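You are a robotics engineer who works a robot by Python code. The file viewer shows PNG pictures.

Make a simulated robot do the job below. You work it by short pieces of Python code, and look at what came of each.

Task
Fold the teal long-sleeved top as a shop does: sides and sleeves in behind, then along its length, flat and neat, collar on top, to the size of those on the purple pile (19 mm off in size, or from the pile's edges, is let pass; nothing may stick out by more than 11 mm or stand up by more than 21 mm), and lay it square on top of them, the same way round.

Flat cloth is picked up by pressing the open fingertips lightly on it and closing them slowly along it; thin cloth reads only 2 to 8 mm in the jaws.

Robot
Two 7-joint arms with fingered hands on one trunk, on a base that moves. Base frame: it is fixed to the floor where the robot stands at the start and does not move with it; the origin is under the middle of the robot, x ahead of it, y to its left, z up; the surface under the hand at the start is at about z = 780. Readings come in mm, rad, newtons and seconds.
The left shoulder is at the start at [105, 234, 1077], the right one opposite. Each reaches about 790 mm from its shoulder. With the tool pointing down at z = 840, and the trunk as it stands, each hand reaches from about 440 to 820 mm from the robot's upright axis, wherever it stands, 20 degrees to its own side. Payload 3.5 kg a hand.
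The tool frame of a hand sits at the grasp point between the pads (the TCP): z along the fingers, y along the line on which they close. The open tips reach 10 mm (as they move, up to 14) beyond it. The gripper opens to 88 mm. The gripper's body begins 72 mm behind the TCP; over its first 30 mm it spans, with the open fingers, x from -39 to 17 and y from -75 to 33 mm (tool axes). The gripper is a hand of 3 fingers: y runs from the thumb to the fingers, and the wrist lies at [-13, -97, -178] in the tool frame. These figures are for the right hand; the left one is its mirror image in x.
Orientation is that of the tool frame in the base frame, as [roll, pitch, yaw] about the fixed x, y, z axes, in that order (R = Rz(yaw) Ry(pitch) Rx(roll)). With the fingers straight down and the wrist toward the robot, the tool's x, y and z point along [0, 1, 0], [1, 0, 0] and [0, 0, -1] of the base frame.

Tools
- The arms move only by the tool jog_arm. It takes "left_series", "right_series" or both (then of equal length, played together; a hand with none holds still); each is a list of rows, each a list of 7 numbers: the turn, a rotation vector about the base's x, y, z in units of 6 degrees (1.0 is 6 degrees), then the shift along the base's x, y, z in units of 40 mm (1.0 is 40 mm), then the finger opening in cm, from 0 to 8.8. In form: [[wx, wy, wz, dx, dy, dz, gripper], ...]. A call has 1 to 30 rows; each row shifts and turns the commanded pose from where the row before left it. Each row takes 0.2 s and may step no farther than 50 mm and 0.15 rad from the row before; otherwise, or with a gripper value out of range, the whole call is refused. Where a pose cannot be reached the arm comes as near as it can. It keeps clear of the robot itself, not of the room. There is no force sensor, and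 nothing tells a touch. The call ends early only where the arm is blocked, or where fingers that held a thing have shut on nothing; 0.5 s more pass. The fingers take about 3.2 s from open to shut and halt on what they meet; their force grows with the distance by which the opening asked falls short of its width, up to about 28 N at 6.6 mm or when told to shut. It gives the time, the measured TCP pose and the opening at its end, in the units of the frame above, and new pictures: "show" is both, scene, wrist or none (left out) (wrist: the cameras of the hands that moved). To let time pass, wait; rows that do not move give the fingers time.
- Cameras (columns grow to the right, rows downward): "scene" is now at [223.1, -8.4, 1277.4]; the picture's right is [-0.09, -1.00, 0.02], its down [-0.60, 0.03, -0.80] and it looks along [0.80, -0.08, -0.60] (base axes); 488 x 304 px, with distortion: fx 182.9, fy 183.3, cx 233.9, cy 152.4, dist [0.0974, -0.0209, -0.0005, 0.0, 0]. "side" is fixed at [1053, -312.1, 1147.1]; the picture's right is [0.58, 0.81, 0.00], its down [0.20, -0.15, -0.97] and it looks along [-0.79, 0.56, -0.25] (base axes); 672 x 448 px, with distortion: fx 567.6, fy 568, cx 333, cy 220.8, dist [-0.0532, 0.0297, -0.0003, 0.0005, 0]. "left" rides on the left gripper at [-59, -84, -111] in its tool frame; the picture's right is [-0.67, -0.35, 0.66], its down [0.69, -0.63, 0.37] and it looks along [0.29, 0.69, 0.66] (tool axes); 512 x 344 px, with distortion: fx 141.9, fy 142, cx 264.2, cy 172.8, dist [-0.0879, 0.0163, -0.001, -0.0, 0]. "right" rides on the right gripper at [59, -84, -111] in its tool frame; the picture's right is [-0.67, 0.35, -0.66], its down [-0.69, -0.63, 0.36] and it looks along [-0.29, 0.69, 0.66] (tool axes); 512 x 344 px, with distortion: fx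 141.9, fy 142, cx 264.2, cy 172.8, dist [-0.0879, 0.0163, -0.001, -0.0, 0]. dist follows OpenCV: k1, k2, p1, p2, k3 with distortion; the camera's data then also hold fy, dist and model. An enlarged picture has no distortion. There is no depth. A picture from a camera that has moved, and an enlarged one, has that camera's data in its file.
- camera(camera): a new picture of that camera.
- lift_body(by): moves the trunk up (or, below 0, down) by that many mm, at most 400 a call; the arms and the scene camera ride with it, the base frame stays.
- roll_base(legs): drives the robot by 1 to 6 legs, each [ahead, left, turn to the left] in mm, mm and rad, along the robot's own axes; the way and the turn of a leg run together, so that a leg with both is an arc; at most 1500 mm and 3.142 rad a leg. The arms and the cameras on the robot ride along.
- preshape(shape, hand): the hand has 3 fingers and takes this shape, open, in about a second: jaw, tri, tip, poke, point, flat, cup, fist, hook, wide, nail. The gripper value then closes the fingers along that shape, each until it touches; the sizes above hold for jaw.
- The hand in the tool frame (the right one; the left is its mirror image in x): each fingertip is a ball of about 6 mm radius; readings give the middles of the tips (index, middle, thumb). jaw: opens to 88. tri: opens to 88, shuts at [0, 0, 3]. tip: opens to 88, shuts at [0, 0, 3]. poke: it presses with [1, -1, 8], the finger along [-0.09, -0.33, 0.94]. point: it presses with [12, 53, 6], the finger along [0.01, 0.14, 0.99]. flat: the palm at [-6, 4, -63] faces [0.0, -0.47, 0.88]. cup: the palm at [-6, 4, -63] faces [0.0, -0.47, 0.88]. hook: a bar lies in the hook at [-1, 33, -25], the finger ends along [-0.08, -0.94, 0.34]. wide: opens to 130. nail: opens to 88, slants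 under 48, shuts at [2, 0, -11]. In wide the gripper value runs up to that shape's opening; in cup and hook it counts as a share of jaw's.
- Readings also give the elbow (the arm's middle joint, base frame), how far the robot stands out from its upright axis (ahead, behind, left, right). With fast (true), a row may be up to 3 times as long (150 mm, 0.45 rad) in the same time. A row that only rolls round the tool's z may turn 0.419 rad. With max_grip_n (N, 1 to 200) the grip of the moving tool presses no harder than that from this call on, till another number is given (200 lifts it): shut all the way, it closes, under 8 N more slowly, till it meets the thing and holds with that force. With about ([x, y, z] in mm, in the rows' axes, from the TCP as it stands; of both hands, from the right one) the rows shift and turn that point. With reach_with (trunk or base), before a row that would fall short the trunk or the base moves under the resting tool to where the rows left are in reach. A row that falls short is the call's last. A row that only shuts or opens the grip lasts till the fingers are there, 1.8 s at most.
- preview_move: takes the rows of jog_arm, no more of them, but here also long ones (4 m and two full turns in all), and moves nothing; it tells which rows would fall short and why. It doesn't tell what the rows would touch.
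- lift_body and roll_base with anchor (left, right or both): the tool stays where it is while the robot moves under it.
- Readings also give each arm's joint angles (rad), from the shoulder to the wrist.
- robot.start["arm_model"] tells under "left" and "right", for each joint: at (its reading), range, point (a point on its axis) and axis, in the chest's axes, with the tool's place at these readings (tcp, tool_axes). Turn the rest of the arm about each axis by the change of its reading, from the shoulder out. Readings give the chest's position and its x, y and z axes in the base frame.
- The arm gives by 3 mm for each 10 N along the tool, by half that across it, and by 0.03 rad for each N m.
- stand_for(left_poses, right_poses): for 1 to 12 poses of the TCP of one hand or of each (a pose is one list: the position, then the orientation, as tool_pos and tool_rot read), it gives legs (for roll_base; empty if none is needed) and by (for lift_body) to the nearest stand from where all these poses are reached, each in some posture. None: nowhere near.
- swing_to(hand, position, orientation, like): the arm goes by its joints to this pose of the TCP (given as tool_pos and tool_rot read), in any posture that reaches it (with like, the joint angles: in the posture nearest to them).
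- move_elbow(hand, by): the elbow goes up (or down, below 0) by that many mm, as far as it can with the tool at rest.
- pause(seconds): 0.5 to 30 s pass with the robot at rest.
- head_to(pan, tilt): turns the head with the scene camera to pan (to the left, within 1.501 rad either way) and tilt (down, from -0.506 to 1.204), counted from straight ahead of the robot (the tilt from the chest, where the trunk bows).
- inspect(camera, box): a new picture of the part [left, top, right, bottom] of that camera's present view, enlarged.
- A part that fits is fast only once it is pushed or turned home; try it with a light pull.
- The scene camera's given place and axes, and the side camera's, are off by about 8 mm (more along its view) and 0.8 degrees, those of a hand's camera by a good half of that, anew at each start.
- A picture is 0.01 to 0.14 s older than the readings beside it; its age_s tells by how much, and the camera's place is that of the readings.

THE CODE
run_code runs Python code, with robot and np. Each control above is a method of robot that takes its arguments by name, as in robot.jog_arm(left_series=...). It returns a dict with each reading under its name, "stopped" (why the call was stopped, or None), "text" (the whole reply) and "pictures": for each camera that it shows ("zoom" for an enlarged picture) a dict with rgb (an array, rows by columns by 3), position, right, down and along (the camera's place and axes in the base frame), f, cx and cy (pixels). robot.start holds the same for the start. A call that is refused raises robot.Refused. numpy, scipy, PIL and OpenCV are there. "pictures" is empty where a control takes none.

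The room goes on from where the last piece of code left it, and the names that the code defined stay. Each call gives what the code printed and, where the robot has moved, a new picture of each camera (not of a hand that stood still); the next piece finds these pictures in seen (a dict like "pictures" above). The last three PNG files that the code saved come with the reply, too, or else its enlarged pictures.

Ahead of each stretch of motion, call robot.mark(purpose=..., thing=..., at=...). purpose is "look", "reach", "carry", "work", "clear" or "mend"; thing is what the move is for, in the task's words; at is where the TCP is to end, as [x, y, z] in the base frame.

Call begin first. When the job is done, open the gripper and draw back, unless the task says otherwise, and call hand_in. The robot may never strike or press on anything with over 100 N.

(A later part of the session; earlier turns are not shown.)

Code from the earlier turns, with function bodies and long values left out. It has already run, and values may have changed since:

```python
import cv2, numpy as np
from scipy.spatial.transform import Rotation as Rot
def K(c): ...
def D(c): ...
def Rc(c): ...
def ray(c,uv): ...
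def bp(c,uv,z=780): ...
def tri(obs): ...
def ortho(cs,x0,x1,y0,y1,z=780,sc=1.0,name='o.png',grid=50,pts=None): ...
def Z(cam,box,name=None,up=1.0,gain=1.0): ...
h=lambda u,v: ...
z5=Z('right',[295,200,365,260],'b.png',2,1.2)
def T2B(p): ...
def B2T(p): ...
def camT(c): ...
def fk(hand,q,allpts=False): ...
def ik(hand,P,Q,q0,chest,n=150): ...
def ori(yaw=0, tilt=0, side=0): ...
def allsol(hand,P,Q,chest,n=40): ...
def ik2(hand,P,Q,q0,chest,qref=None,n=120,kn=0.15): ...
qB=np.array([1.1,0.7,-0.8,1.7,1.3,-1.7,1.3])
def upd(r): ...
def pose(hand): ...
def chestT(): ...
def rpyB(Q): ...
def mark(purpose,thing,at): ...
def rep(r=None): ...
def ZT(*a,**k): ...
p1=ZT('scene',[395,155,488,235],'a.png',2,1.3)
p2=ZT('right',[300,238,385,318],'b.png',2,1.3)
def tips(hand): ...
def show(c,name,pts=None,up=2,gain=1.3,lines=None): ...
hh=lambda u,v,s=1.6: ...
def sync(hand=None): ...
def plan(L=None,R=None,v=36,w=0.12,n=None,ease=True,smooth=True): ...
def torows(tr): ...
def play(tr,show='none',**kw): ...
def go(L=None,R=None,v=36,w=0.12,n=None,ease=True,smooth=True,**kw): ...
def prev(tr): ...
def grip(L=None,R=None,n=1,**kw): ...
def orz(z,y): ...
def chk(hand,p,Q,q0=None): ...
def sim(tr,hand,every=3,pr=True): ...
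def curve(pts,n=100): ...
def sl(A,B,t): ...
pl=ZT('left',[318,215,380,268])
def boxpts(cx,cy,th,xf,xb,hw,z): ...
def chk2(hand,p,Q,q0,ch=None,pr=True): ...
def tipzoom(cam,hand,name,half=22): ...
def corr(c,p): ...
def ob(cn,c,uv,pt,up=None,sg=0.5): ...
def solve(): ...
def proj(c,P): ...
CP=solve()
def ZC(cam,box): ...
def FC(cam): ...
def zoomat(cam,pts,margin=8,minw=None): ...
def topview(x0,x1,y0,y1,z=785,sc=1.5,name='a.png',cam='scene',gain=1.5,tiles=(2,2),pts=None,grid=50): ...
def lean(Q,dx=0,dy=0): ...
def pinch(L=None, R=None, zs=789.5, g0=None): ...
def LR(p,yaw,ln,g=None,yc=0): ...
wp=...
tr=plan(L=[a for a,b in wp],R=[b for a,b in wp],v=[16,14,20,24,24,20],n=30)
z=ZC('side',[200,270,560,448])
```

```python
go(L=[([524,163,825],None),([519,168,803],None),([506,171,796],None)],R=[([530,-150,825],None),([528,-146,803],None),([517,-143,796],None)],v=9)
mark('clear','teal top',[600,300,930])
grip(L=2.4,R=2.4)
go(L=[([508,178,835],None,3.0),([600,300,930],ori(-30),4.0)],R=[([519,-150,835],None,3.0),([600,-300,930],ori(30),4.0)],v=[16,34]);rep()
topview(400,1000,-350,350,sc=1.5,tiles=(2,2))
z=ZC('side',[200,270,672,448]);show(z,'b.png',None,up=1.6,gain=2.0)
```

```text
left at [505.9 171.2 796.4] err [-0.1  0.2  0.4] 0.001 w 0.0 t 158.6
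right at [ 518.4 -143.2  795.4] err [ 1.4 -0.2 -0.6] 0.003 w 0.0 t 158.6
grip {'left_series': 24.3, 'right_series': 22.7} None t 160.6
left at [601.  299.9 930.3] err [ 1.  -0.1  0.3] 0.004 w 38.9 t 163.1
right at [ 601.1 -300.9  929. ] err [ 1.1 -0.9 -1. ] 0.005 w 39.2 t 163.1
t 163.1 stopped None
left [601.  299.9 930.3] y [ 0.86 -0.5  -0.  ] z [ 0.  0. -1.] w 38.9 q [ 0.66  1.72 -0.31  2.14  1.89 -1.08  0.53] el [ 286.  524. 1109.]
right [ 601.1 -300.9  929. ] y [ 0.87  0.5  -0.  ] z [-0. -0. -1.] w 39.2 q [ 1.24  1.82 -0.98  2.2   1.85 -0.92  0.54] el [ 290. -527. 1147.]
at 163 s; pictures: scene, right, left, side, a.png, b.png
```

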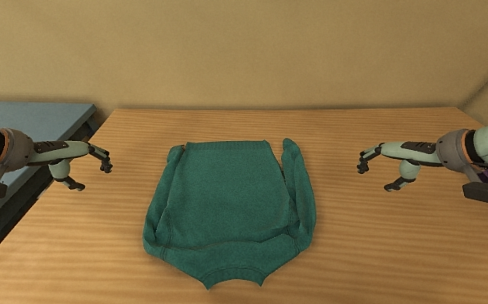

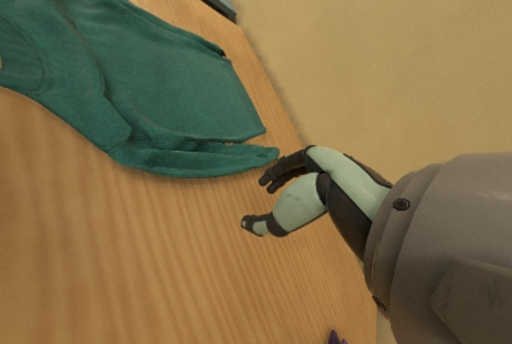

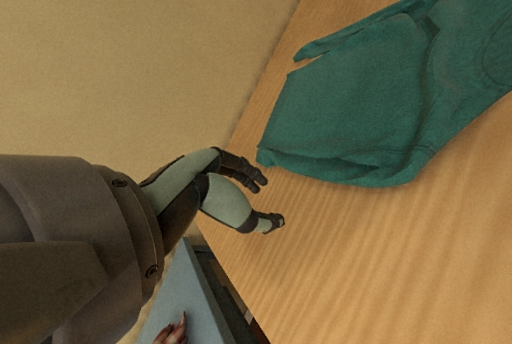

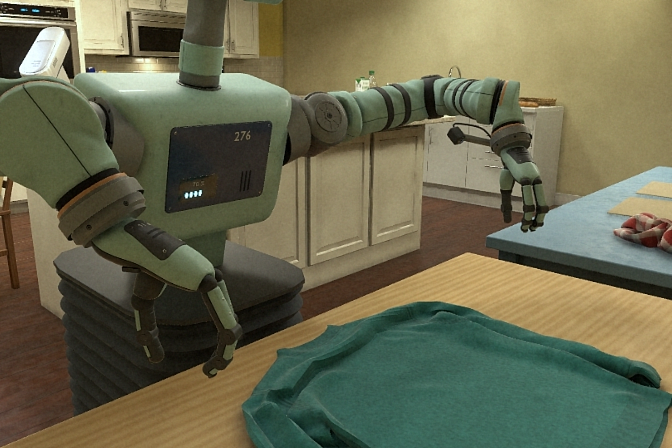

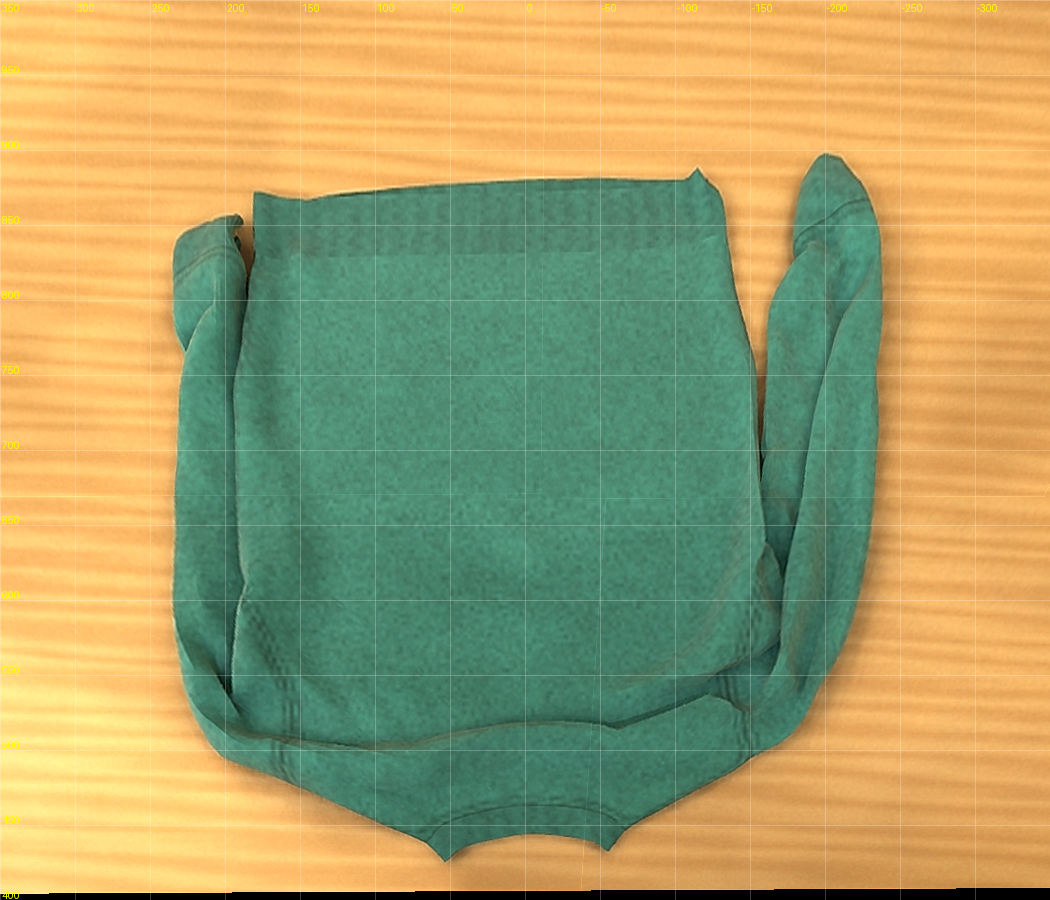

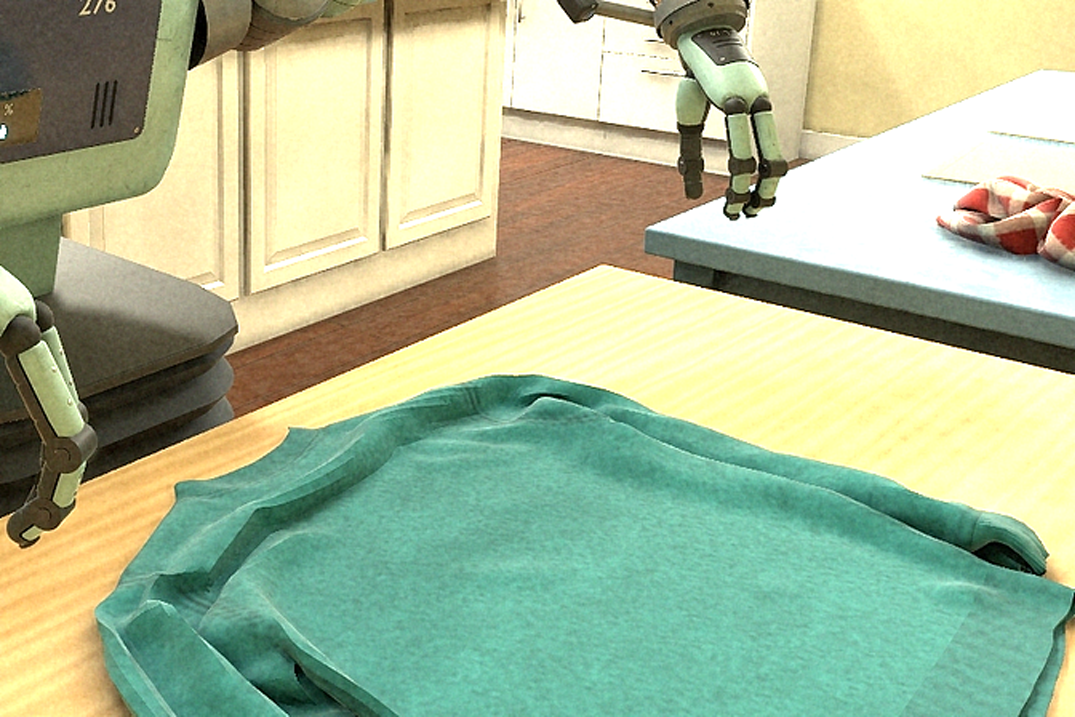

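```python
z1_=ZC('right',[0,10,300,200]);show(z1_,'a.png',None,gain=2.0)
z2_=ZC('left',[240,0,512,200]);show(z2_,'b.png',None,gain=2.0)
z3_=ZC('side',[560,330,672,448]);show(z3_,'c.png',None,up=1.6,gain=2.0)
```

```text
at 163 s; pictures: a.png, b.png, c.png
```

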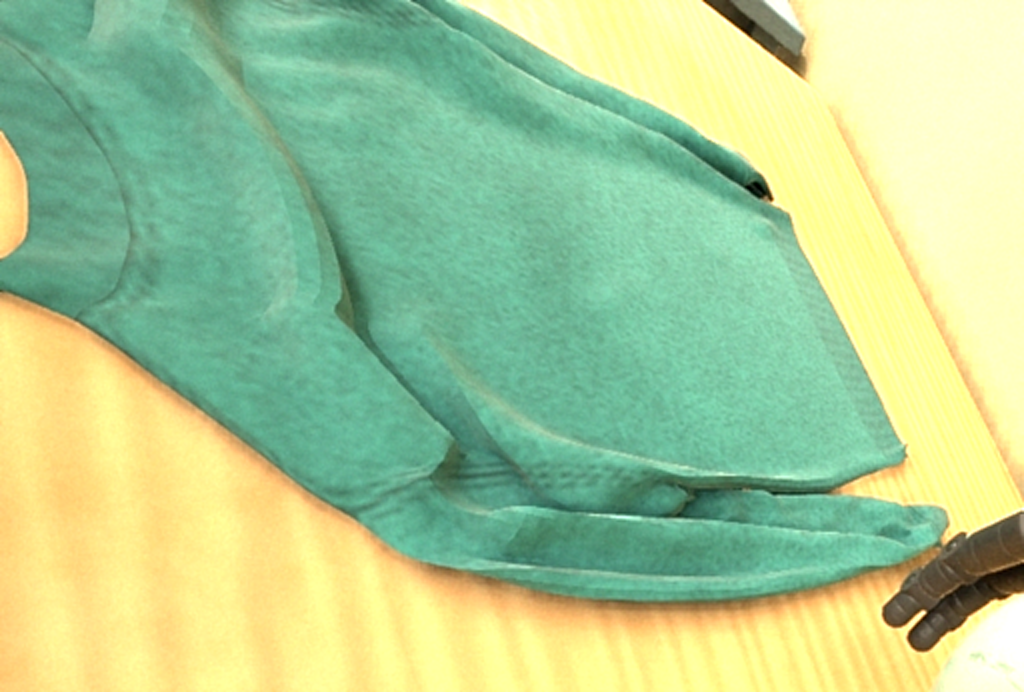

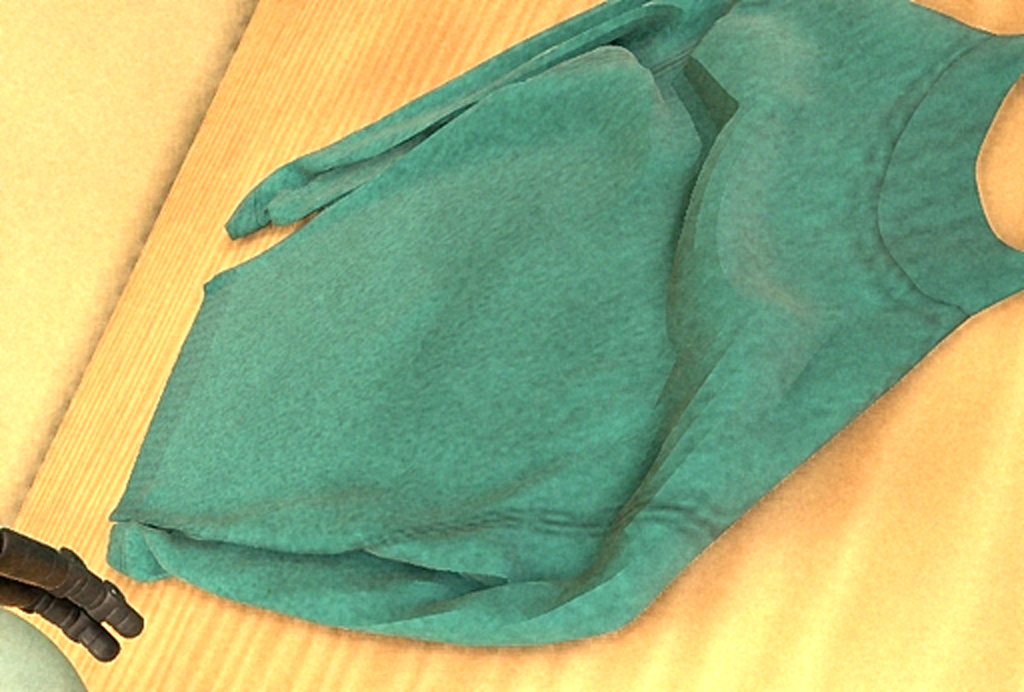

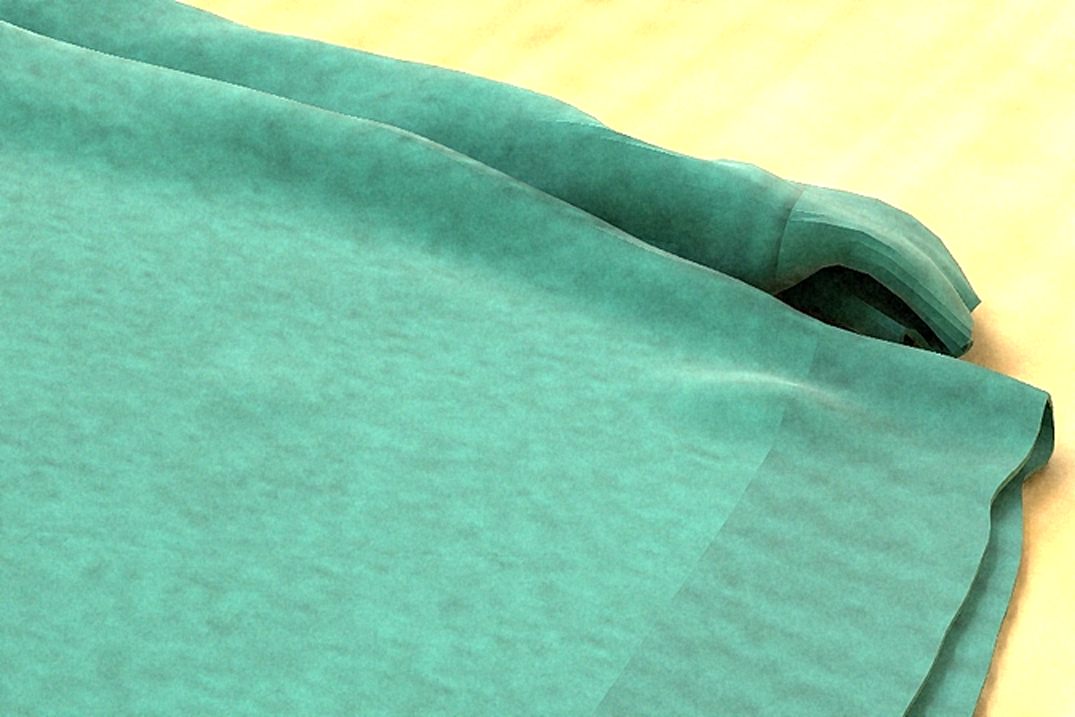

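```python
PP1=corr(p1,CP['scene']);PP2=corr(p2,CP['right']);PL=corr(pl,CP['left']);PZ5=corr(camT(z5),CP['right'])
print('cherry',tri([(PP1,h(843,228)),(PP2,h(524,305)),(PL,h(525,256))]))
print('cup base R',tri([(PZ5,h(585,478)),(PP2,h(572,553)),(PL,h(718,432))]))
print('cup base L',tri([(PZ5,h(520,440)),(PP2,h(517,515)),(PL,h(660,463))]))
print('neck notch',tri([(PP1,h(743,163)),(PP2,h(516,227)),(PL,h(459,182))]))
print('lower far-left',tri([(PP1,h(380,152)),(PP2,h(375,65))]))
print('upper far-left',tri([(PP1,h(433,125)),(PP2,h(416,80))]))
print('upper crease',tri([(PP1,h(931,493)),(PP2,h(441,477)),(PL,h(589,516))]))
print('lower crease',tri([(PP1,h(817,515)),(PP2,h(379,436)),(PL,h(530,528))]))
print('collar tip R',tri([(PP1,h(703,97)),(PP2,h(526,175))]))
def bright(c,g=1.5):
    c=dict(c);c['rgb']=np.clip(c['rgb']*g,0,255).astype(np.uint8);return c
ortho(bright(PP2),500,820,-960,-640,z=828,sc=2.5,name='a.png')
ortho(bright(PL),500,820,-960,-640,z=828,sc=2.5,name='b.png')
ortho(bright(PP1),500,820,-960,-640,z=828,sc=2.5,name='c.png')
```

```text
cherry (array([ 666.98, -791.08,  839.25]), [2.8663610461166784, 2.202365049499157, 2.370973658586465])
cup base R (array([ 561.14, -827.67,  837.98]), [1.6557222303233536, 0.7939676117653582, 1.0142162915336375])
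cup base L (array([ 559.76, -771.29,  836.31]), [0.7527598203476523, 0.28780091253238443, 0.6142002084534172])
neck notch (array([ 716.13, -805.  ,  829.47]), [2.2564054518982015, 2.329263833664371, 1.116561343319825])
lower far-left (array([ 747.64, -665.52,  811.92]), [1.544269588624213, 1.5442695886242879])
upper far-left (array([ 740.17, -670.41,  835.92]), [0.9284857889911643, 0.9284857889912115])
upper crease (array([ 553.02, -699.12,  832.82]), [1.9641114025352742, 1.654944626091014, 1.5137153657125526])
lower crease (array([ 560.58, -684.23,  808.73]), [2.8534609941208346, 2.4950170127581854, 2.5986682297373123])
collar tip R (array([ 749.74, -811.74,  836.83]), [1.037745818401256, 1.0377458184013184])
at 163 s; pictures: a.png, b.png, c.png
```

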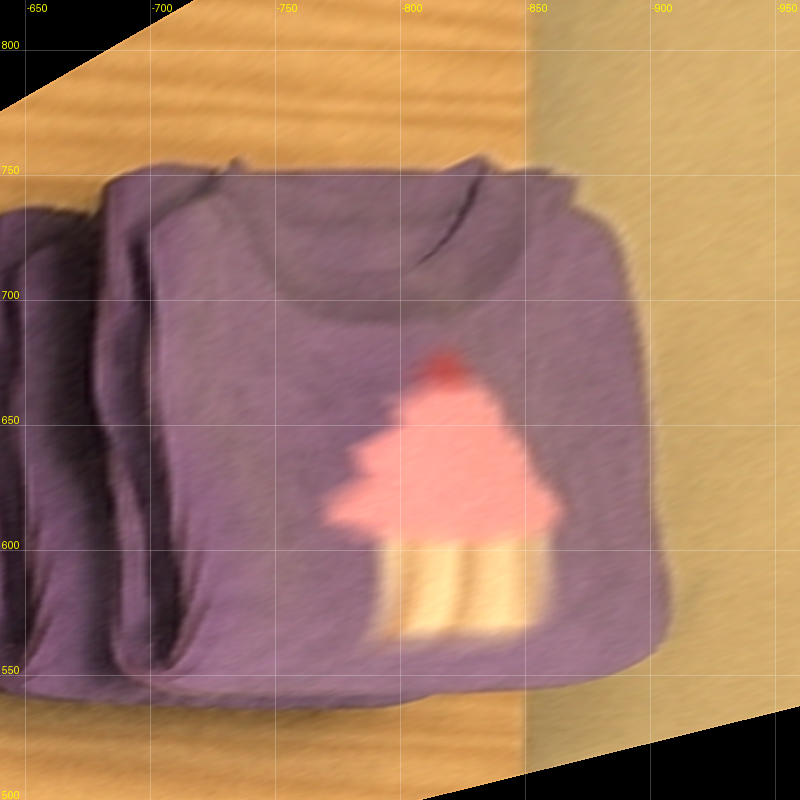

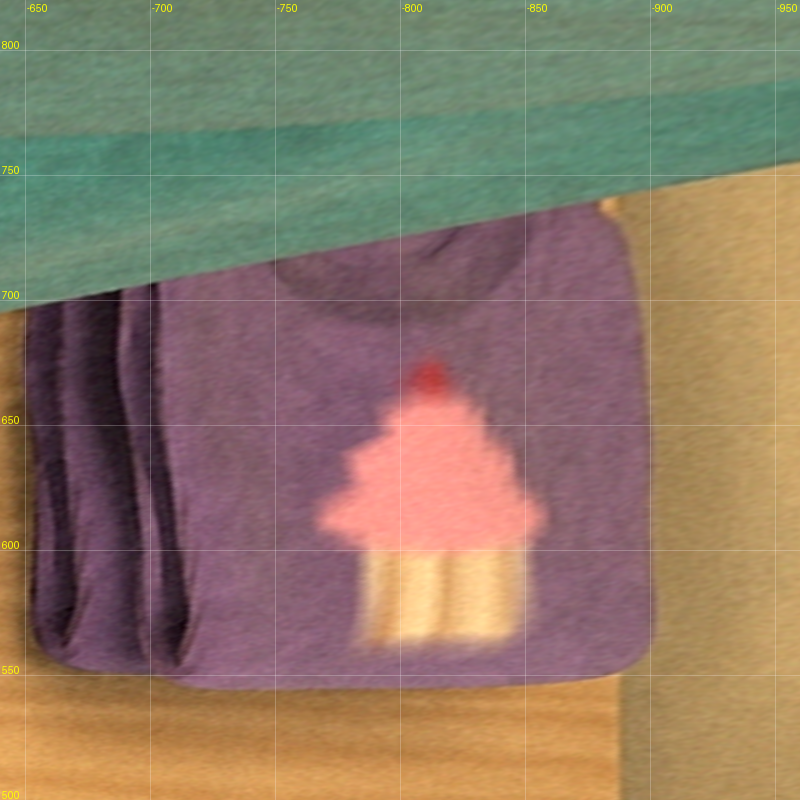

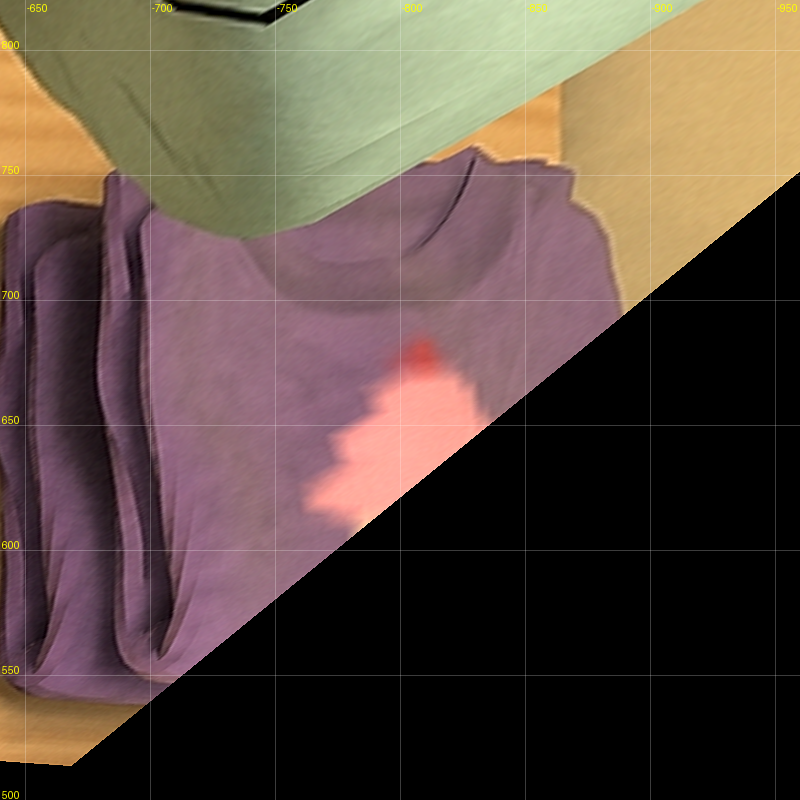

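```python
z4_=zoomat('scene',[[770,250,785],[890,140,800]],6);show(z4_,'a.png',None,gain=1.9)
z5_=zoomat('left',[[770,250,785],[890,140,800]],10);show(z5_,'b.png',None,gain=2.1)
cp,ca=chestT();chL=(cp+[0,150,0],ca)
for yaw in (-15,0,15): chk2('right',[822,213,792],ori(yaw),qB,chL)
for p,yaw in (([770,290,900],30),([725,215,1085],70),([725,115,1125],85),([725,-100,1050],100),([730,-240,800],115),([780,-80,930],70),([815,65,805],25)): chk2('right',p,ori(yaw),qB,chL)
for yaw,ln in ((-45,0),(-60,10),(-90,25)):
    Q=ori(yaw);Q=Rot.from_rotvec(Q[:,1]*np.radians(ln)).as_matrix()@Q;print(Q[:,2].round(2))
    chk2('left',[853,165,790],Q,qB,chL);chk2('left',[853,72,797],Q,qB,chL)
```

```text
right [822 213 792] ep 8 er 0.02 m 0.00 [ 1.76 -0.21 -0.96  0.03  0.92 -1.17  1.39] [ 485.   58. 1017.]
right [822 213 792] ep 0 er 0.00 m 0.39 [ 1.62 -0.02 -0.93  0.44  0.93 -1.22  1.22] [ 497.   29. 1005.]
right [822 213 792] ep 0 er 0.00 m 0.48 [ 1.57  0.07 -0.92  0.57  1.03 -1.14  0.91] [506.   0. 996.]
right [770 290 900] ep 0 er 0.00 m 0.49 [ 1.73  0.09 -0.92  0.79  1.28 -1.36  0.88] [ 512.    9. 1043.]
right [ 725  215 1085] ep 0 er 0.00 m 0.80 [ 1.91  0.4  -0.74  0.94  2.05 -1.76  0.27] [ 526.  -63. 1130.]
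right [ 725  115 1125] ep 0 er 0.00 m 0.48 [ 1.91  0.55 -0.61  0.86  2.38 -2.1   0.07] [ 524. -108. 1146.]
right [ 725 -100 1050] ep 0 er 0.00 m 0.03 [ 1.66  0.9  -0.6   0.87  2.83 -2.5  -0.24] [ 498. -226. 1103.]
right [ 730 -240  800] ep 14 er 0.05 m 0.12 [ 1.44  0.69  0.16  0.15  1.66 -2.47 -1.37] [ 495. -214. 1000.]
right [780 -80 930] ep 0 er 0.00 m 0.68 [ 1.4   0.87 -0.61  1.03  2.19 -1.75 -0.31] [ 489. -239. 1032.]
right [815  65 805] ep 0 er 0.00 m 0.95 [ 1.32  0.54 -0.82  1.15  1.23 -1.25  0.68] [ 502. -158.  965.]
[ 0.  0. -1.]
left [853 165 790] ep 1 er 0.00 m 0.16 [ 1.62  0.16 -0.83  0.19  1.7  -1.02 -0.34] [ 517.  308. 1021.]
left [853  72 797] ep 35 er 0.02 m 0.25 [ 1.63  0.05 -0.89  0.28  1.53 -0.97 -0.09] [ 496.  244. 1031.]
[ 0.15  0.09 -0.98]
left [853 165 790] ep 0 er 0.00 m 0.34 [ 1.57  0.22 -0.83  0.37  1.65 -1.03 -0.55] [ 519.  329. 1008.]
left [853  72 797] ep 31 er 0.02 m 0.00 [ 1.71 -0.05 -0.83  0.03  1.64 -0.92 -0.61] [ 505.  273. 1013.]
[ 0.42  0.   -0.91]
left [853 165 790] ep 0 er 0.00 m 0.40 [ 1.52  0.27 -0.81  0.43  1.88 -1.07 -1.25] [518. 349. 997.]
left [853  72 797] ep 26 er 0.01 m 0.25 [ 1.6   0.06 -0.82  0.28  1.79 -0.99 -1.2 ] [ 499.  252. 1028.]
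at 163 s; pictures: a.png, b.png
```

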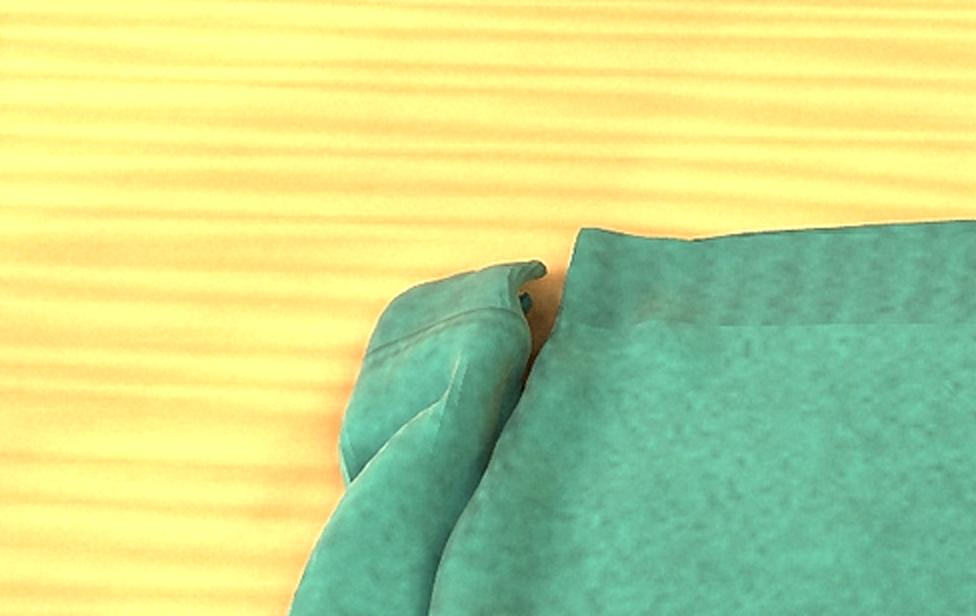

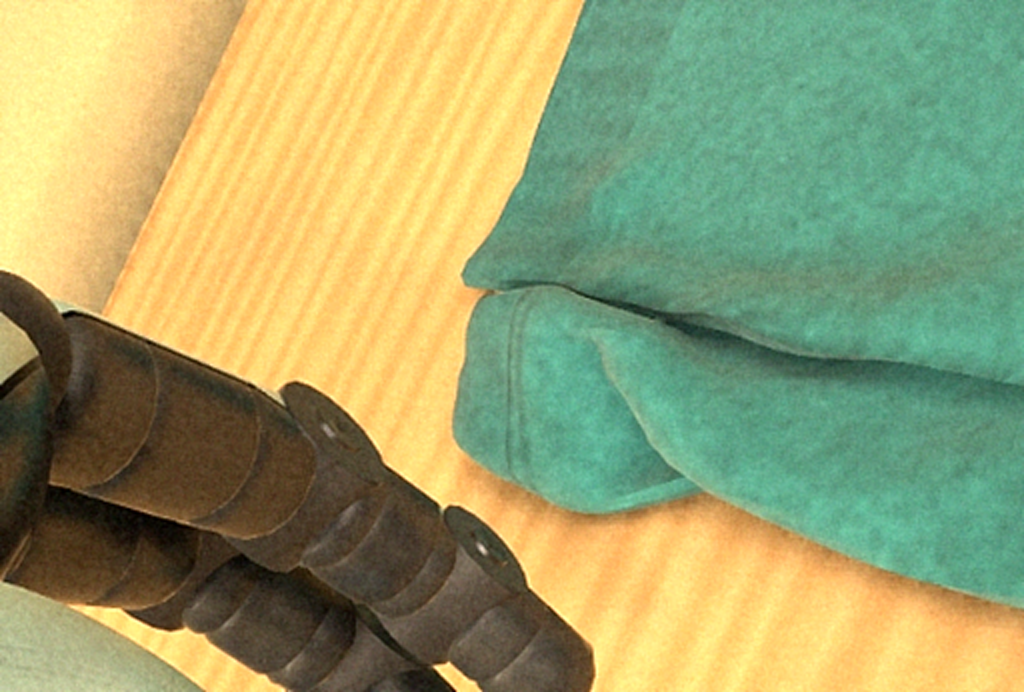

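```python
print('hem corner',tri([(z4_,h(582,229)),(z5_,h(463,277)),(z3_,hh(1047,393))]))
print('cuff seam top',tri([(z4_,h(500,309)),(z5_,h(524,296)),(z3_,hh(798,190))]))
print('cuff seam outer',tri([(z4_,h(365,353)),(z5_,h(517,483))]))
print('cuff end inner',tri([(z4_,h(545,272)),(z3_,hh(972,345))]))
print('band seam at side',tri([(z4_,h(558,325)),(z3_,hh(820,322))]))
mark('reach','teal top (left cuff)',[815,212,793])
r=upd(robot.roll_base(legs=[[24,130,0]]));sync();rep();print(B2T(list(r['robot x, y, heading'][:2])+[0]),r['robot x, y, heading'])
```

```text
hem corner (array([866.48, 178.97, 788.75]), [0.6500421291169732, 0.645560877825288, 0.338481332221383])
cuff seam top (array([813.68, 190.44, 807.18]), [1.4302135538815026, 1.5899485836598426, 2.740756519363489])
cuff seam outer (array([812.34, 232.82, 786.32]), [1.851284504510923, 1.8512845045109516])
cuff end inner (array([850.06, 187.67, 788.14]), [1.5073777747769201, 1.5073777747769335])
band seam at side (array([825.3 , 178.29, 788.29]), [0.2456975926403343, 0.24569759264035587])
t 164.8 stopped None
left [626.1 430.4 929.1] y [ 0.86 -0.51  0.  ] z [ 0. -0. -1.] w 38.9 q [ 0.66  1.72 -0.31  2.14  1.89 -1.08  0.53] el [ 310.  655. 1109.]
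right [ 623.8 -168.9  929.4] y [ 0.87  0.49 -0.  ] z [-0.  0. -1.] w 39.2 q [ 1.24  1.82 -0.98  2.19  1.85 -0.92  0.54] el [ 312. -397. 1147.]
[148.07 122.67   0.  ] [120.3, 150.0, 0.204]
at 165 s; pictures: scene, right, left, side
```

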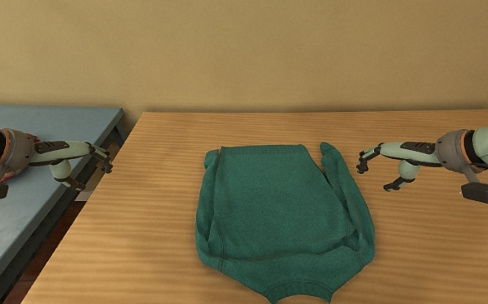

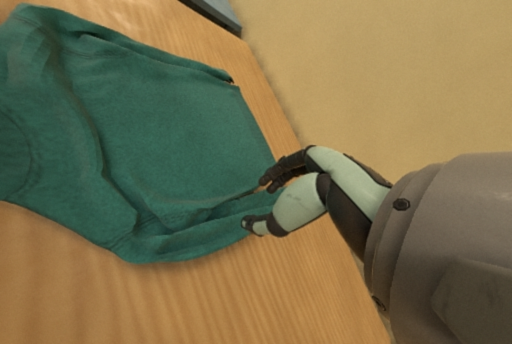

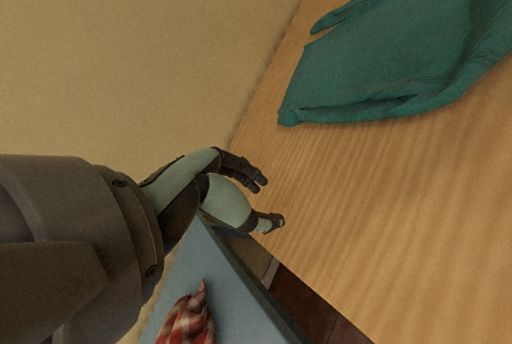

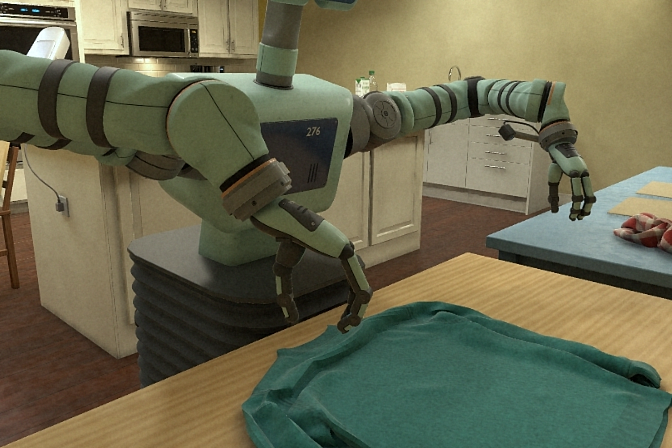

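```python
tr=plan(R=[([760,100,900],ori(15),4.4),([819,211,840],ori(6),4.4),([820,211,791],None,4.4)],v=[38,26,12])
o=sim(tr,'right',4)
play(tr)
zr=zoomat('right',tips('right'),55);show(zr,'b.png',None,gain=1.9)
zs=zoomat('side',tips('right'),40);show(zs,'c.png',None,up=1.6,gain=2.0)
```

```text
4 [686. -45. 923.] ep0 m0.46 [ 1.46  1.28 -1.04  2.05  1.58 -1.32  1.15] [ 448. -338. 1089.]
8 [750.  80. 904.] ep0 m0.83 [ 1.62  0.8  -1.17  1.68  1.44 -1.48  1.43] [ 533. -217. 1068.]
12 [805. 185. 867.] ep0 m0.75 [ 1.7   0.35 -1.23  1.09  1.33 -1.41  1.42] [ 552.  -82. 1049.]
16 [820. 211. 818.] ep0 m0.56 [ 1.69  0.16 -1.27  0.79  1.24 -1.27  1.38] [ 539.  -29. 1028.]
19 [820. 211. 791.] ep0 m0.52 [ 1.66  0.12 -1.29  0.73  1.21 -1.21  1.36] [ 535.  -22. 1015.]
right at [820.1 210.8 790.8] err [ 0.1 -0.2 -0.2] 0.008 w 43.5 t 169.4
at 169 s; pictures: scene, right, side, b.png, c.png
```

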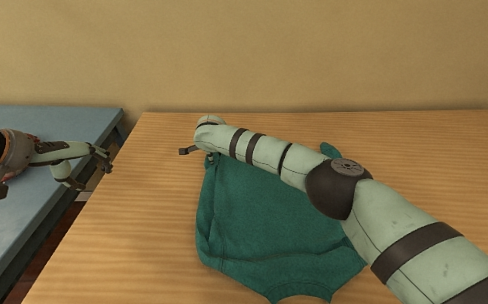

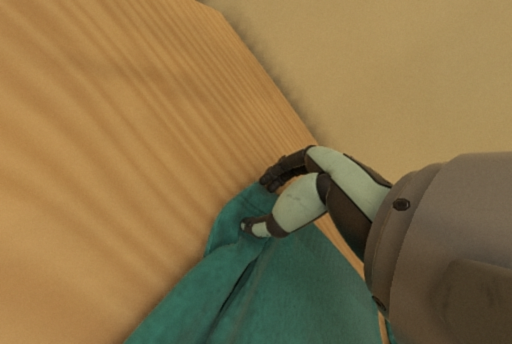

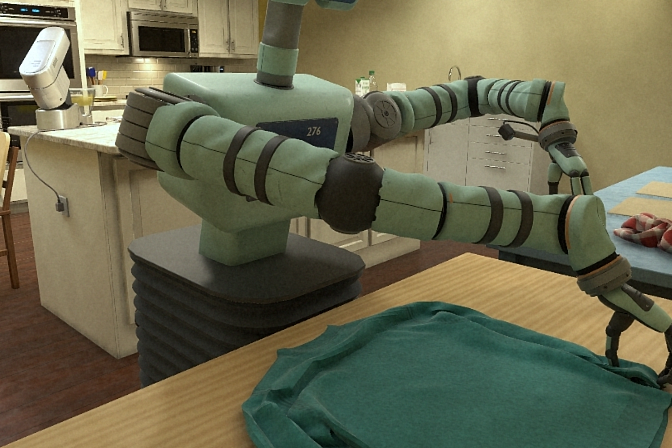

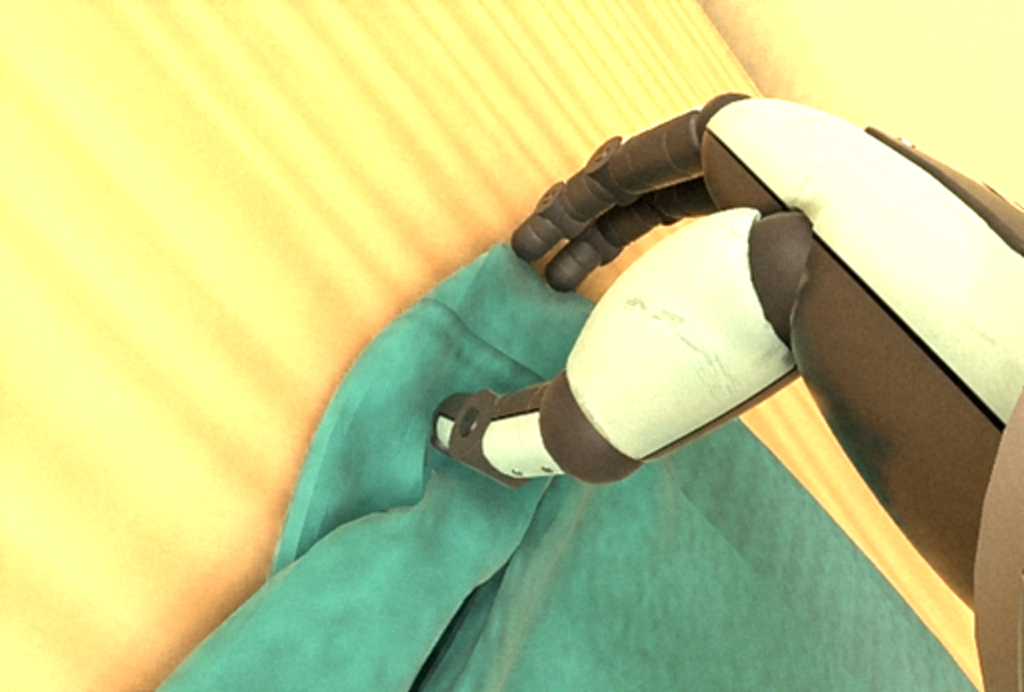

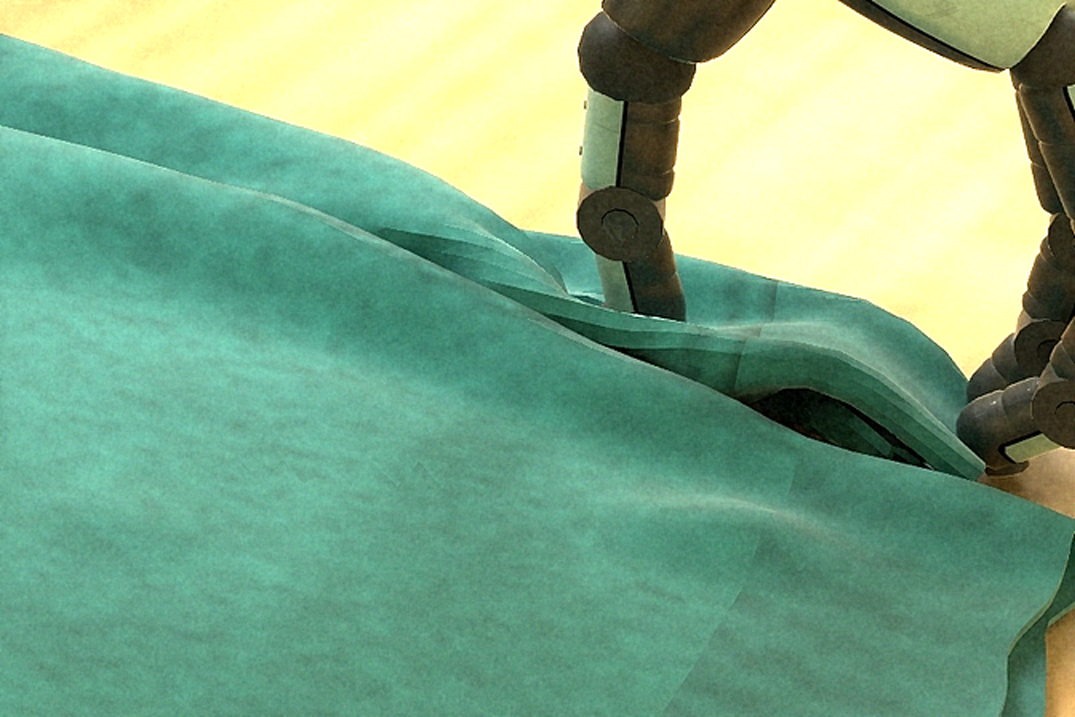

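```python
go(R=[([820,211,789.5],None,3.8)],n=2,ease=False)
pinch(R=1)
mark('work','teal top (left sleeve)',[730,60,975])
tr=plan(R=[([815,235,830],ori(15)),([770,300,915],ori(45)),([735,265,1005],ori(70)),([730,180,1022],ori(82)),([732,70,985],ori(92))],v=[14,22,22,22,22])
o=sim(tr,'right',4);print('worst',max(a[1] for a in o),min(a[3] for a in o))
play(tr);rep()
z=ZC('side',[380,140,672,448]);show(z,'b.png',None,up=1.6,gain=2.0)
z=ZC('left',[200,0,512,210]);show(z,'c.png',None,gain=2.0)
```

```text
right at [820.1 210.2 790. ] err [ 0.1 -0.8  0.5] 0.007 w 27.5 t 170.5
grip {'right_series': 8.1} None t 172.2
4 [816. 232. 826.] ep0 m0.53 [ 1.71  0.13 -1.26  0.76  1.28 -1.2   1.2 ] [ 538.  -20. 1032.]
8 [787. 287. 885.] ep0 m0.50 [ 1.79  0.1  -1.15  0.75  1.47 -1.19  0.78] [ 536.   -4. 1058.]
12 [751. 291. 962.] ep0 m0.60 [ 1.85  0.2  -1.01  0.9   1.72 -1.34  0.45] [ 544.  -27. 1086.]
16 [ 732.  242. 1013.] ep0 m0.74 [ 1.83  0.34 -0.88  1.01  1.99 -1.55  0.19] [ 552.  -69. 1098.]
20 [ 730.  154. 1020.] ep0 m0.67 [ 1.73  0.54 -0.79  1.17  2.2  -1.72  0.03] [ 553. -137. 1085.]
24 [732.  78. 990.] ep0 m0.55 [ 1.59  0.67 -0.72  1.24  2.31 -1.83 -0.13] [ 543. -189. 1058.]
25 [732.  70. 985.] ep0 m0.54 [ 1.57  0.68 -0.71  1.24  2.32 -1.84 -0.15] [ 541. -193. 1054.]
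worst 5.275749907936691e-13 0.5021057882334501
right at [730.7  69.2 985.6] err [-1.3 -0.8  0.6] 0.003 w 2.7 t 178.1
t 178.1 stopped None
left [626.  429.7 929.4] y [ 0.86 -0.51  0.  ] z [ 0. -0. -1.] w 38.9 q [ 0.65  1.72 -0.31  2.15  1.89 -1.08  0.53] el [ 310.  655. 1110.]
right [730.7  69.2 985.6] y [-0.03  1.    0.  ] z [ 0.  0. -1.] w 2.7 q [ 1.56  0.69 -0.7   1.28  2.32 -1.85 -0.13] el [ 539. -198. 1053.]
at 178 s; pictures: scene, right, side, b.png, c.png
```

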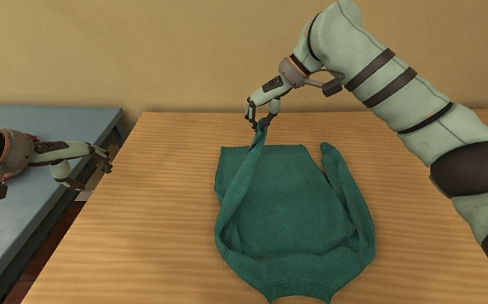

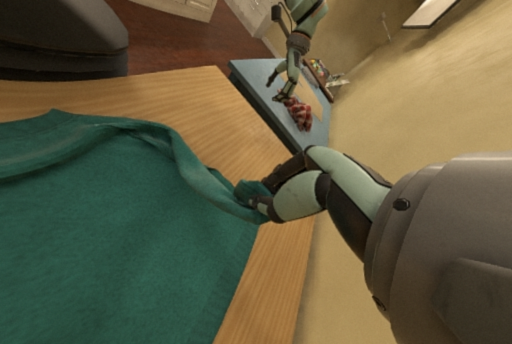

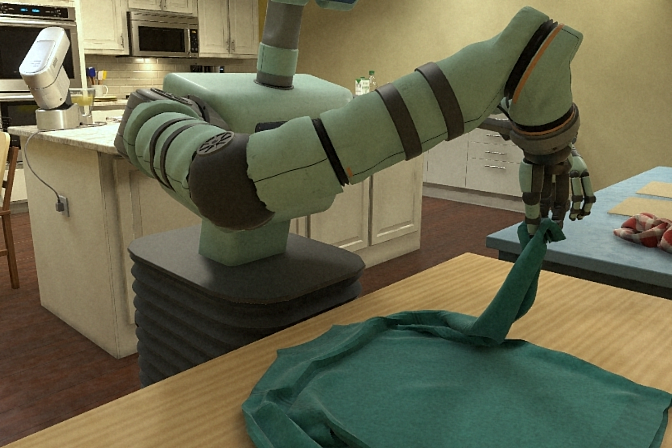

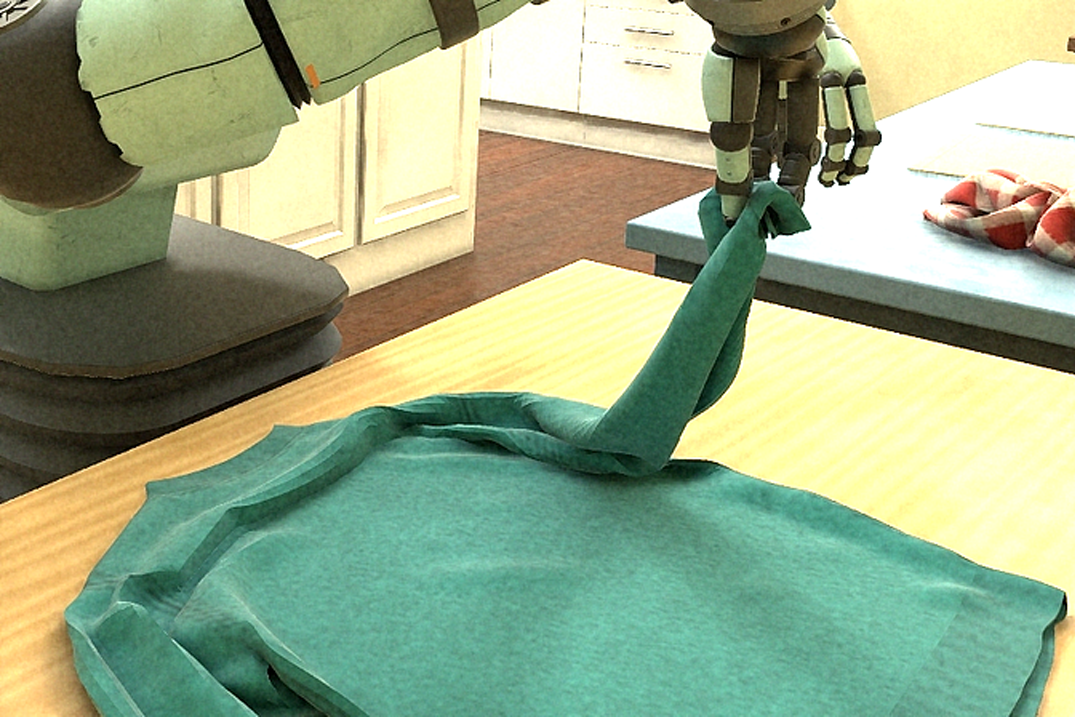

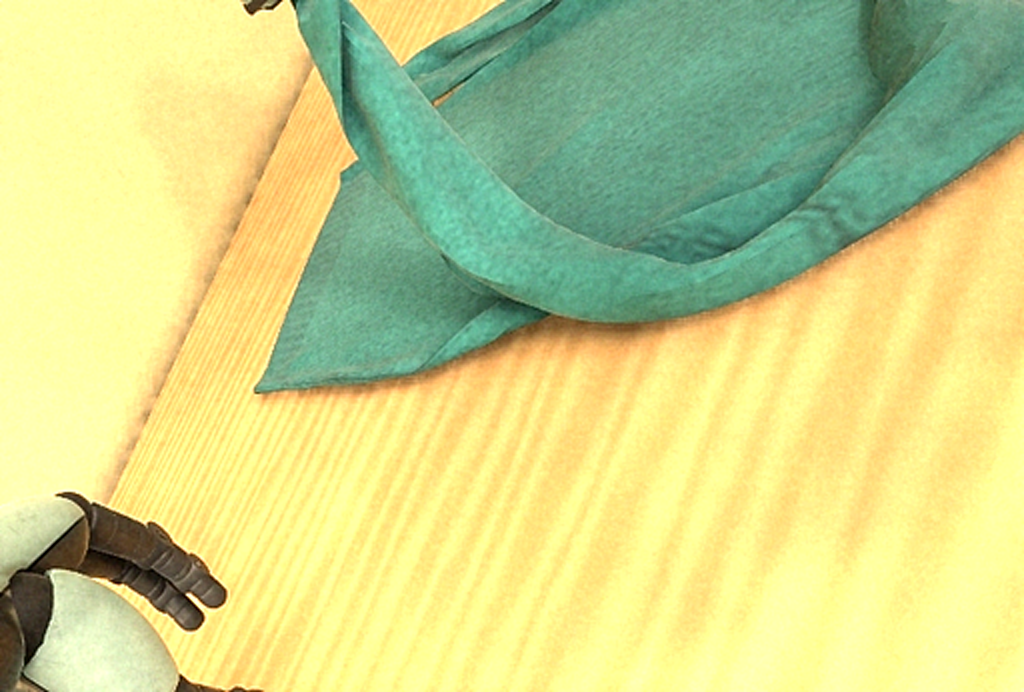

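```python
z=ZC('scene',[170,110,330,270]);show(z,'a.png',None,gain=1.9)
z=ZC('right',[40,80,300,250]);show(z,'b.png',None,gain=2.0)
z=ZC('side',[380,270,560,370]);show(z,'c.png',None,up=1.6,gain=2.0)
```

```text
at 178 s; pictures: a.png, b.png, c.png
```

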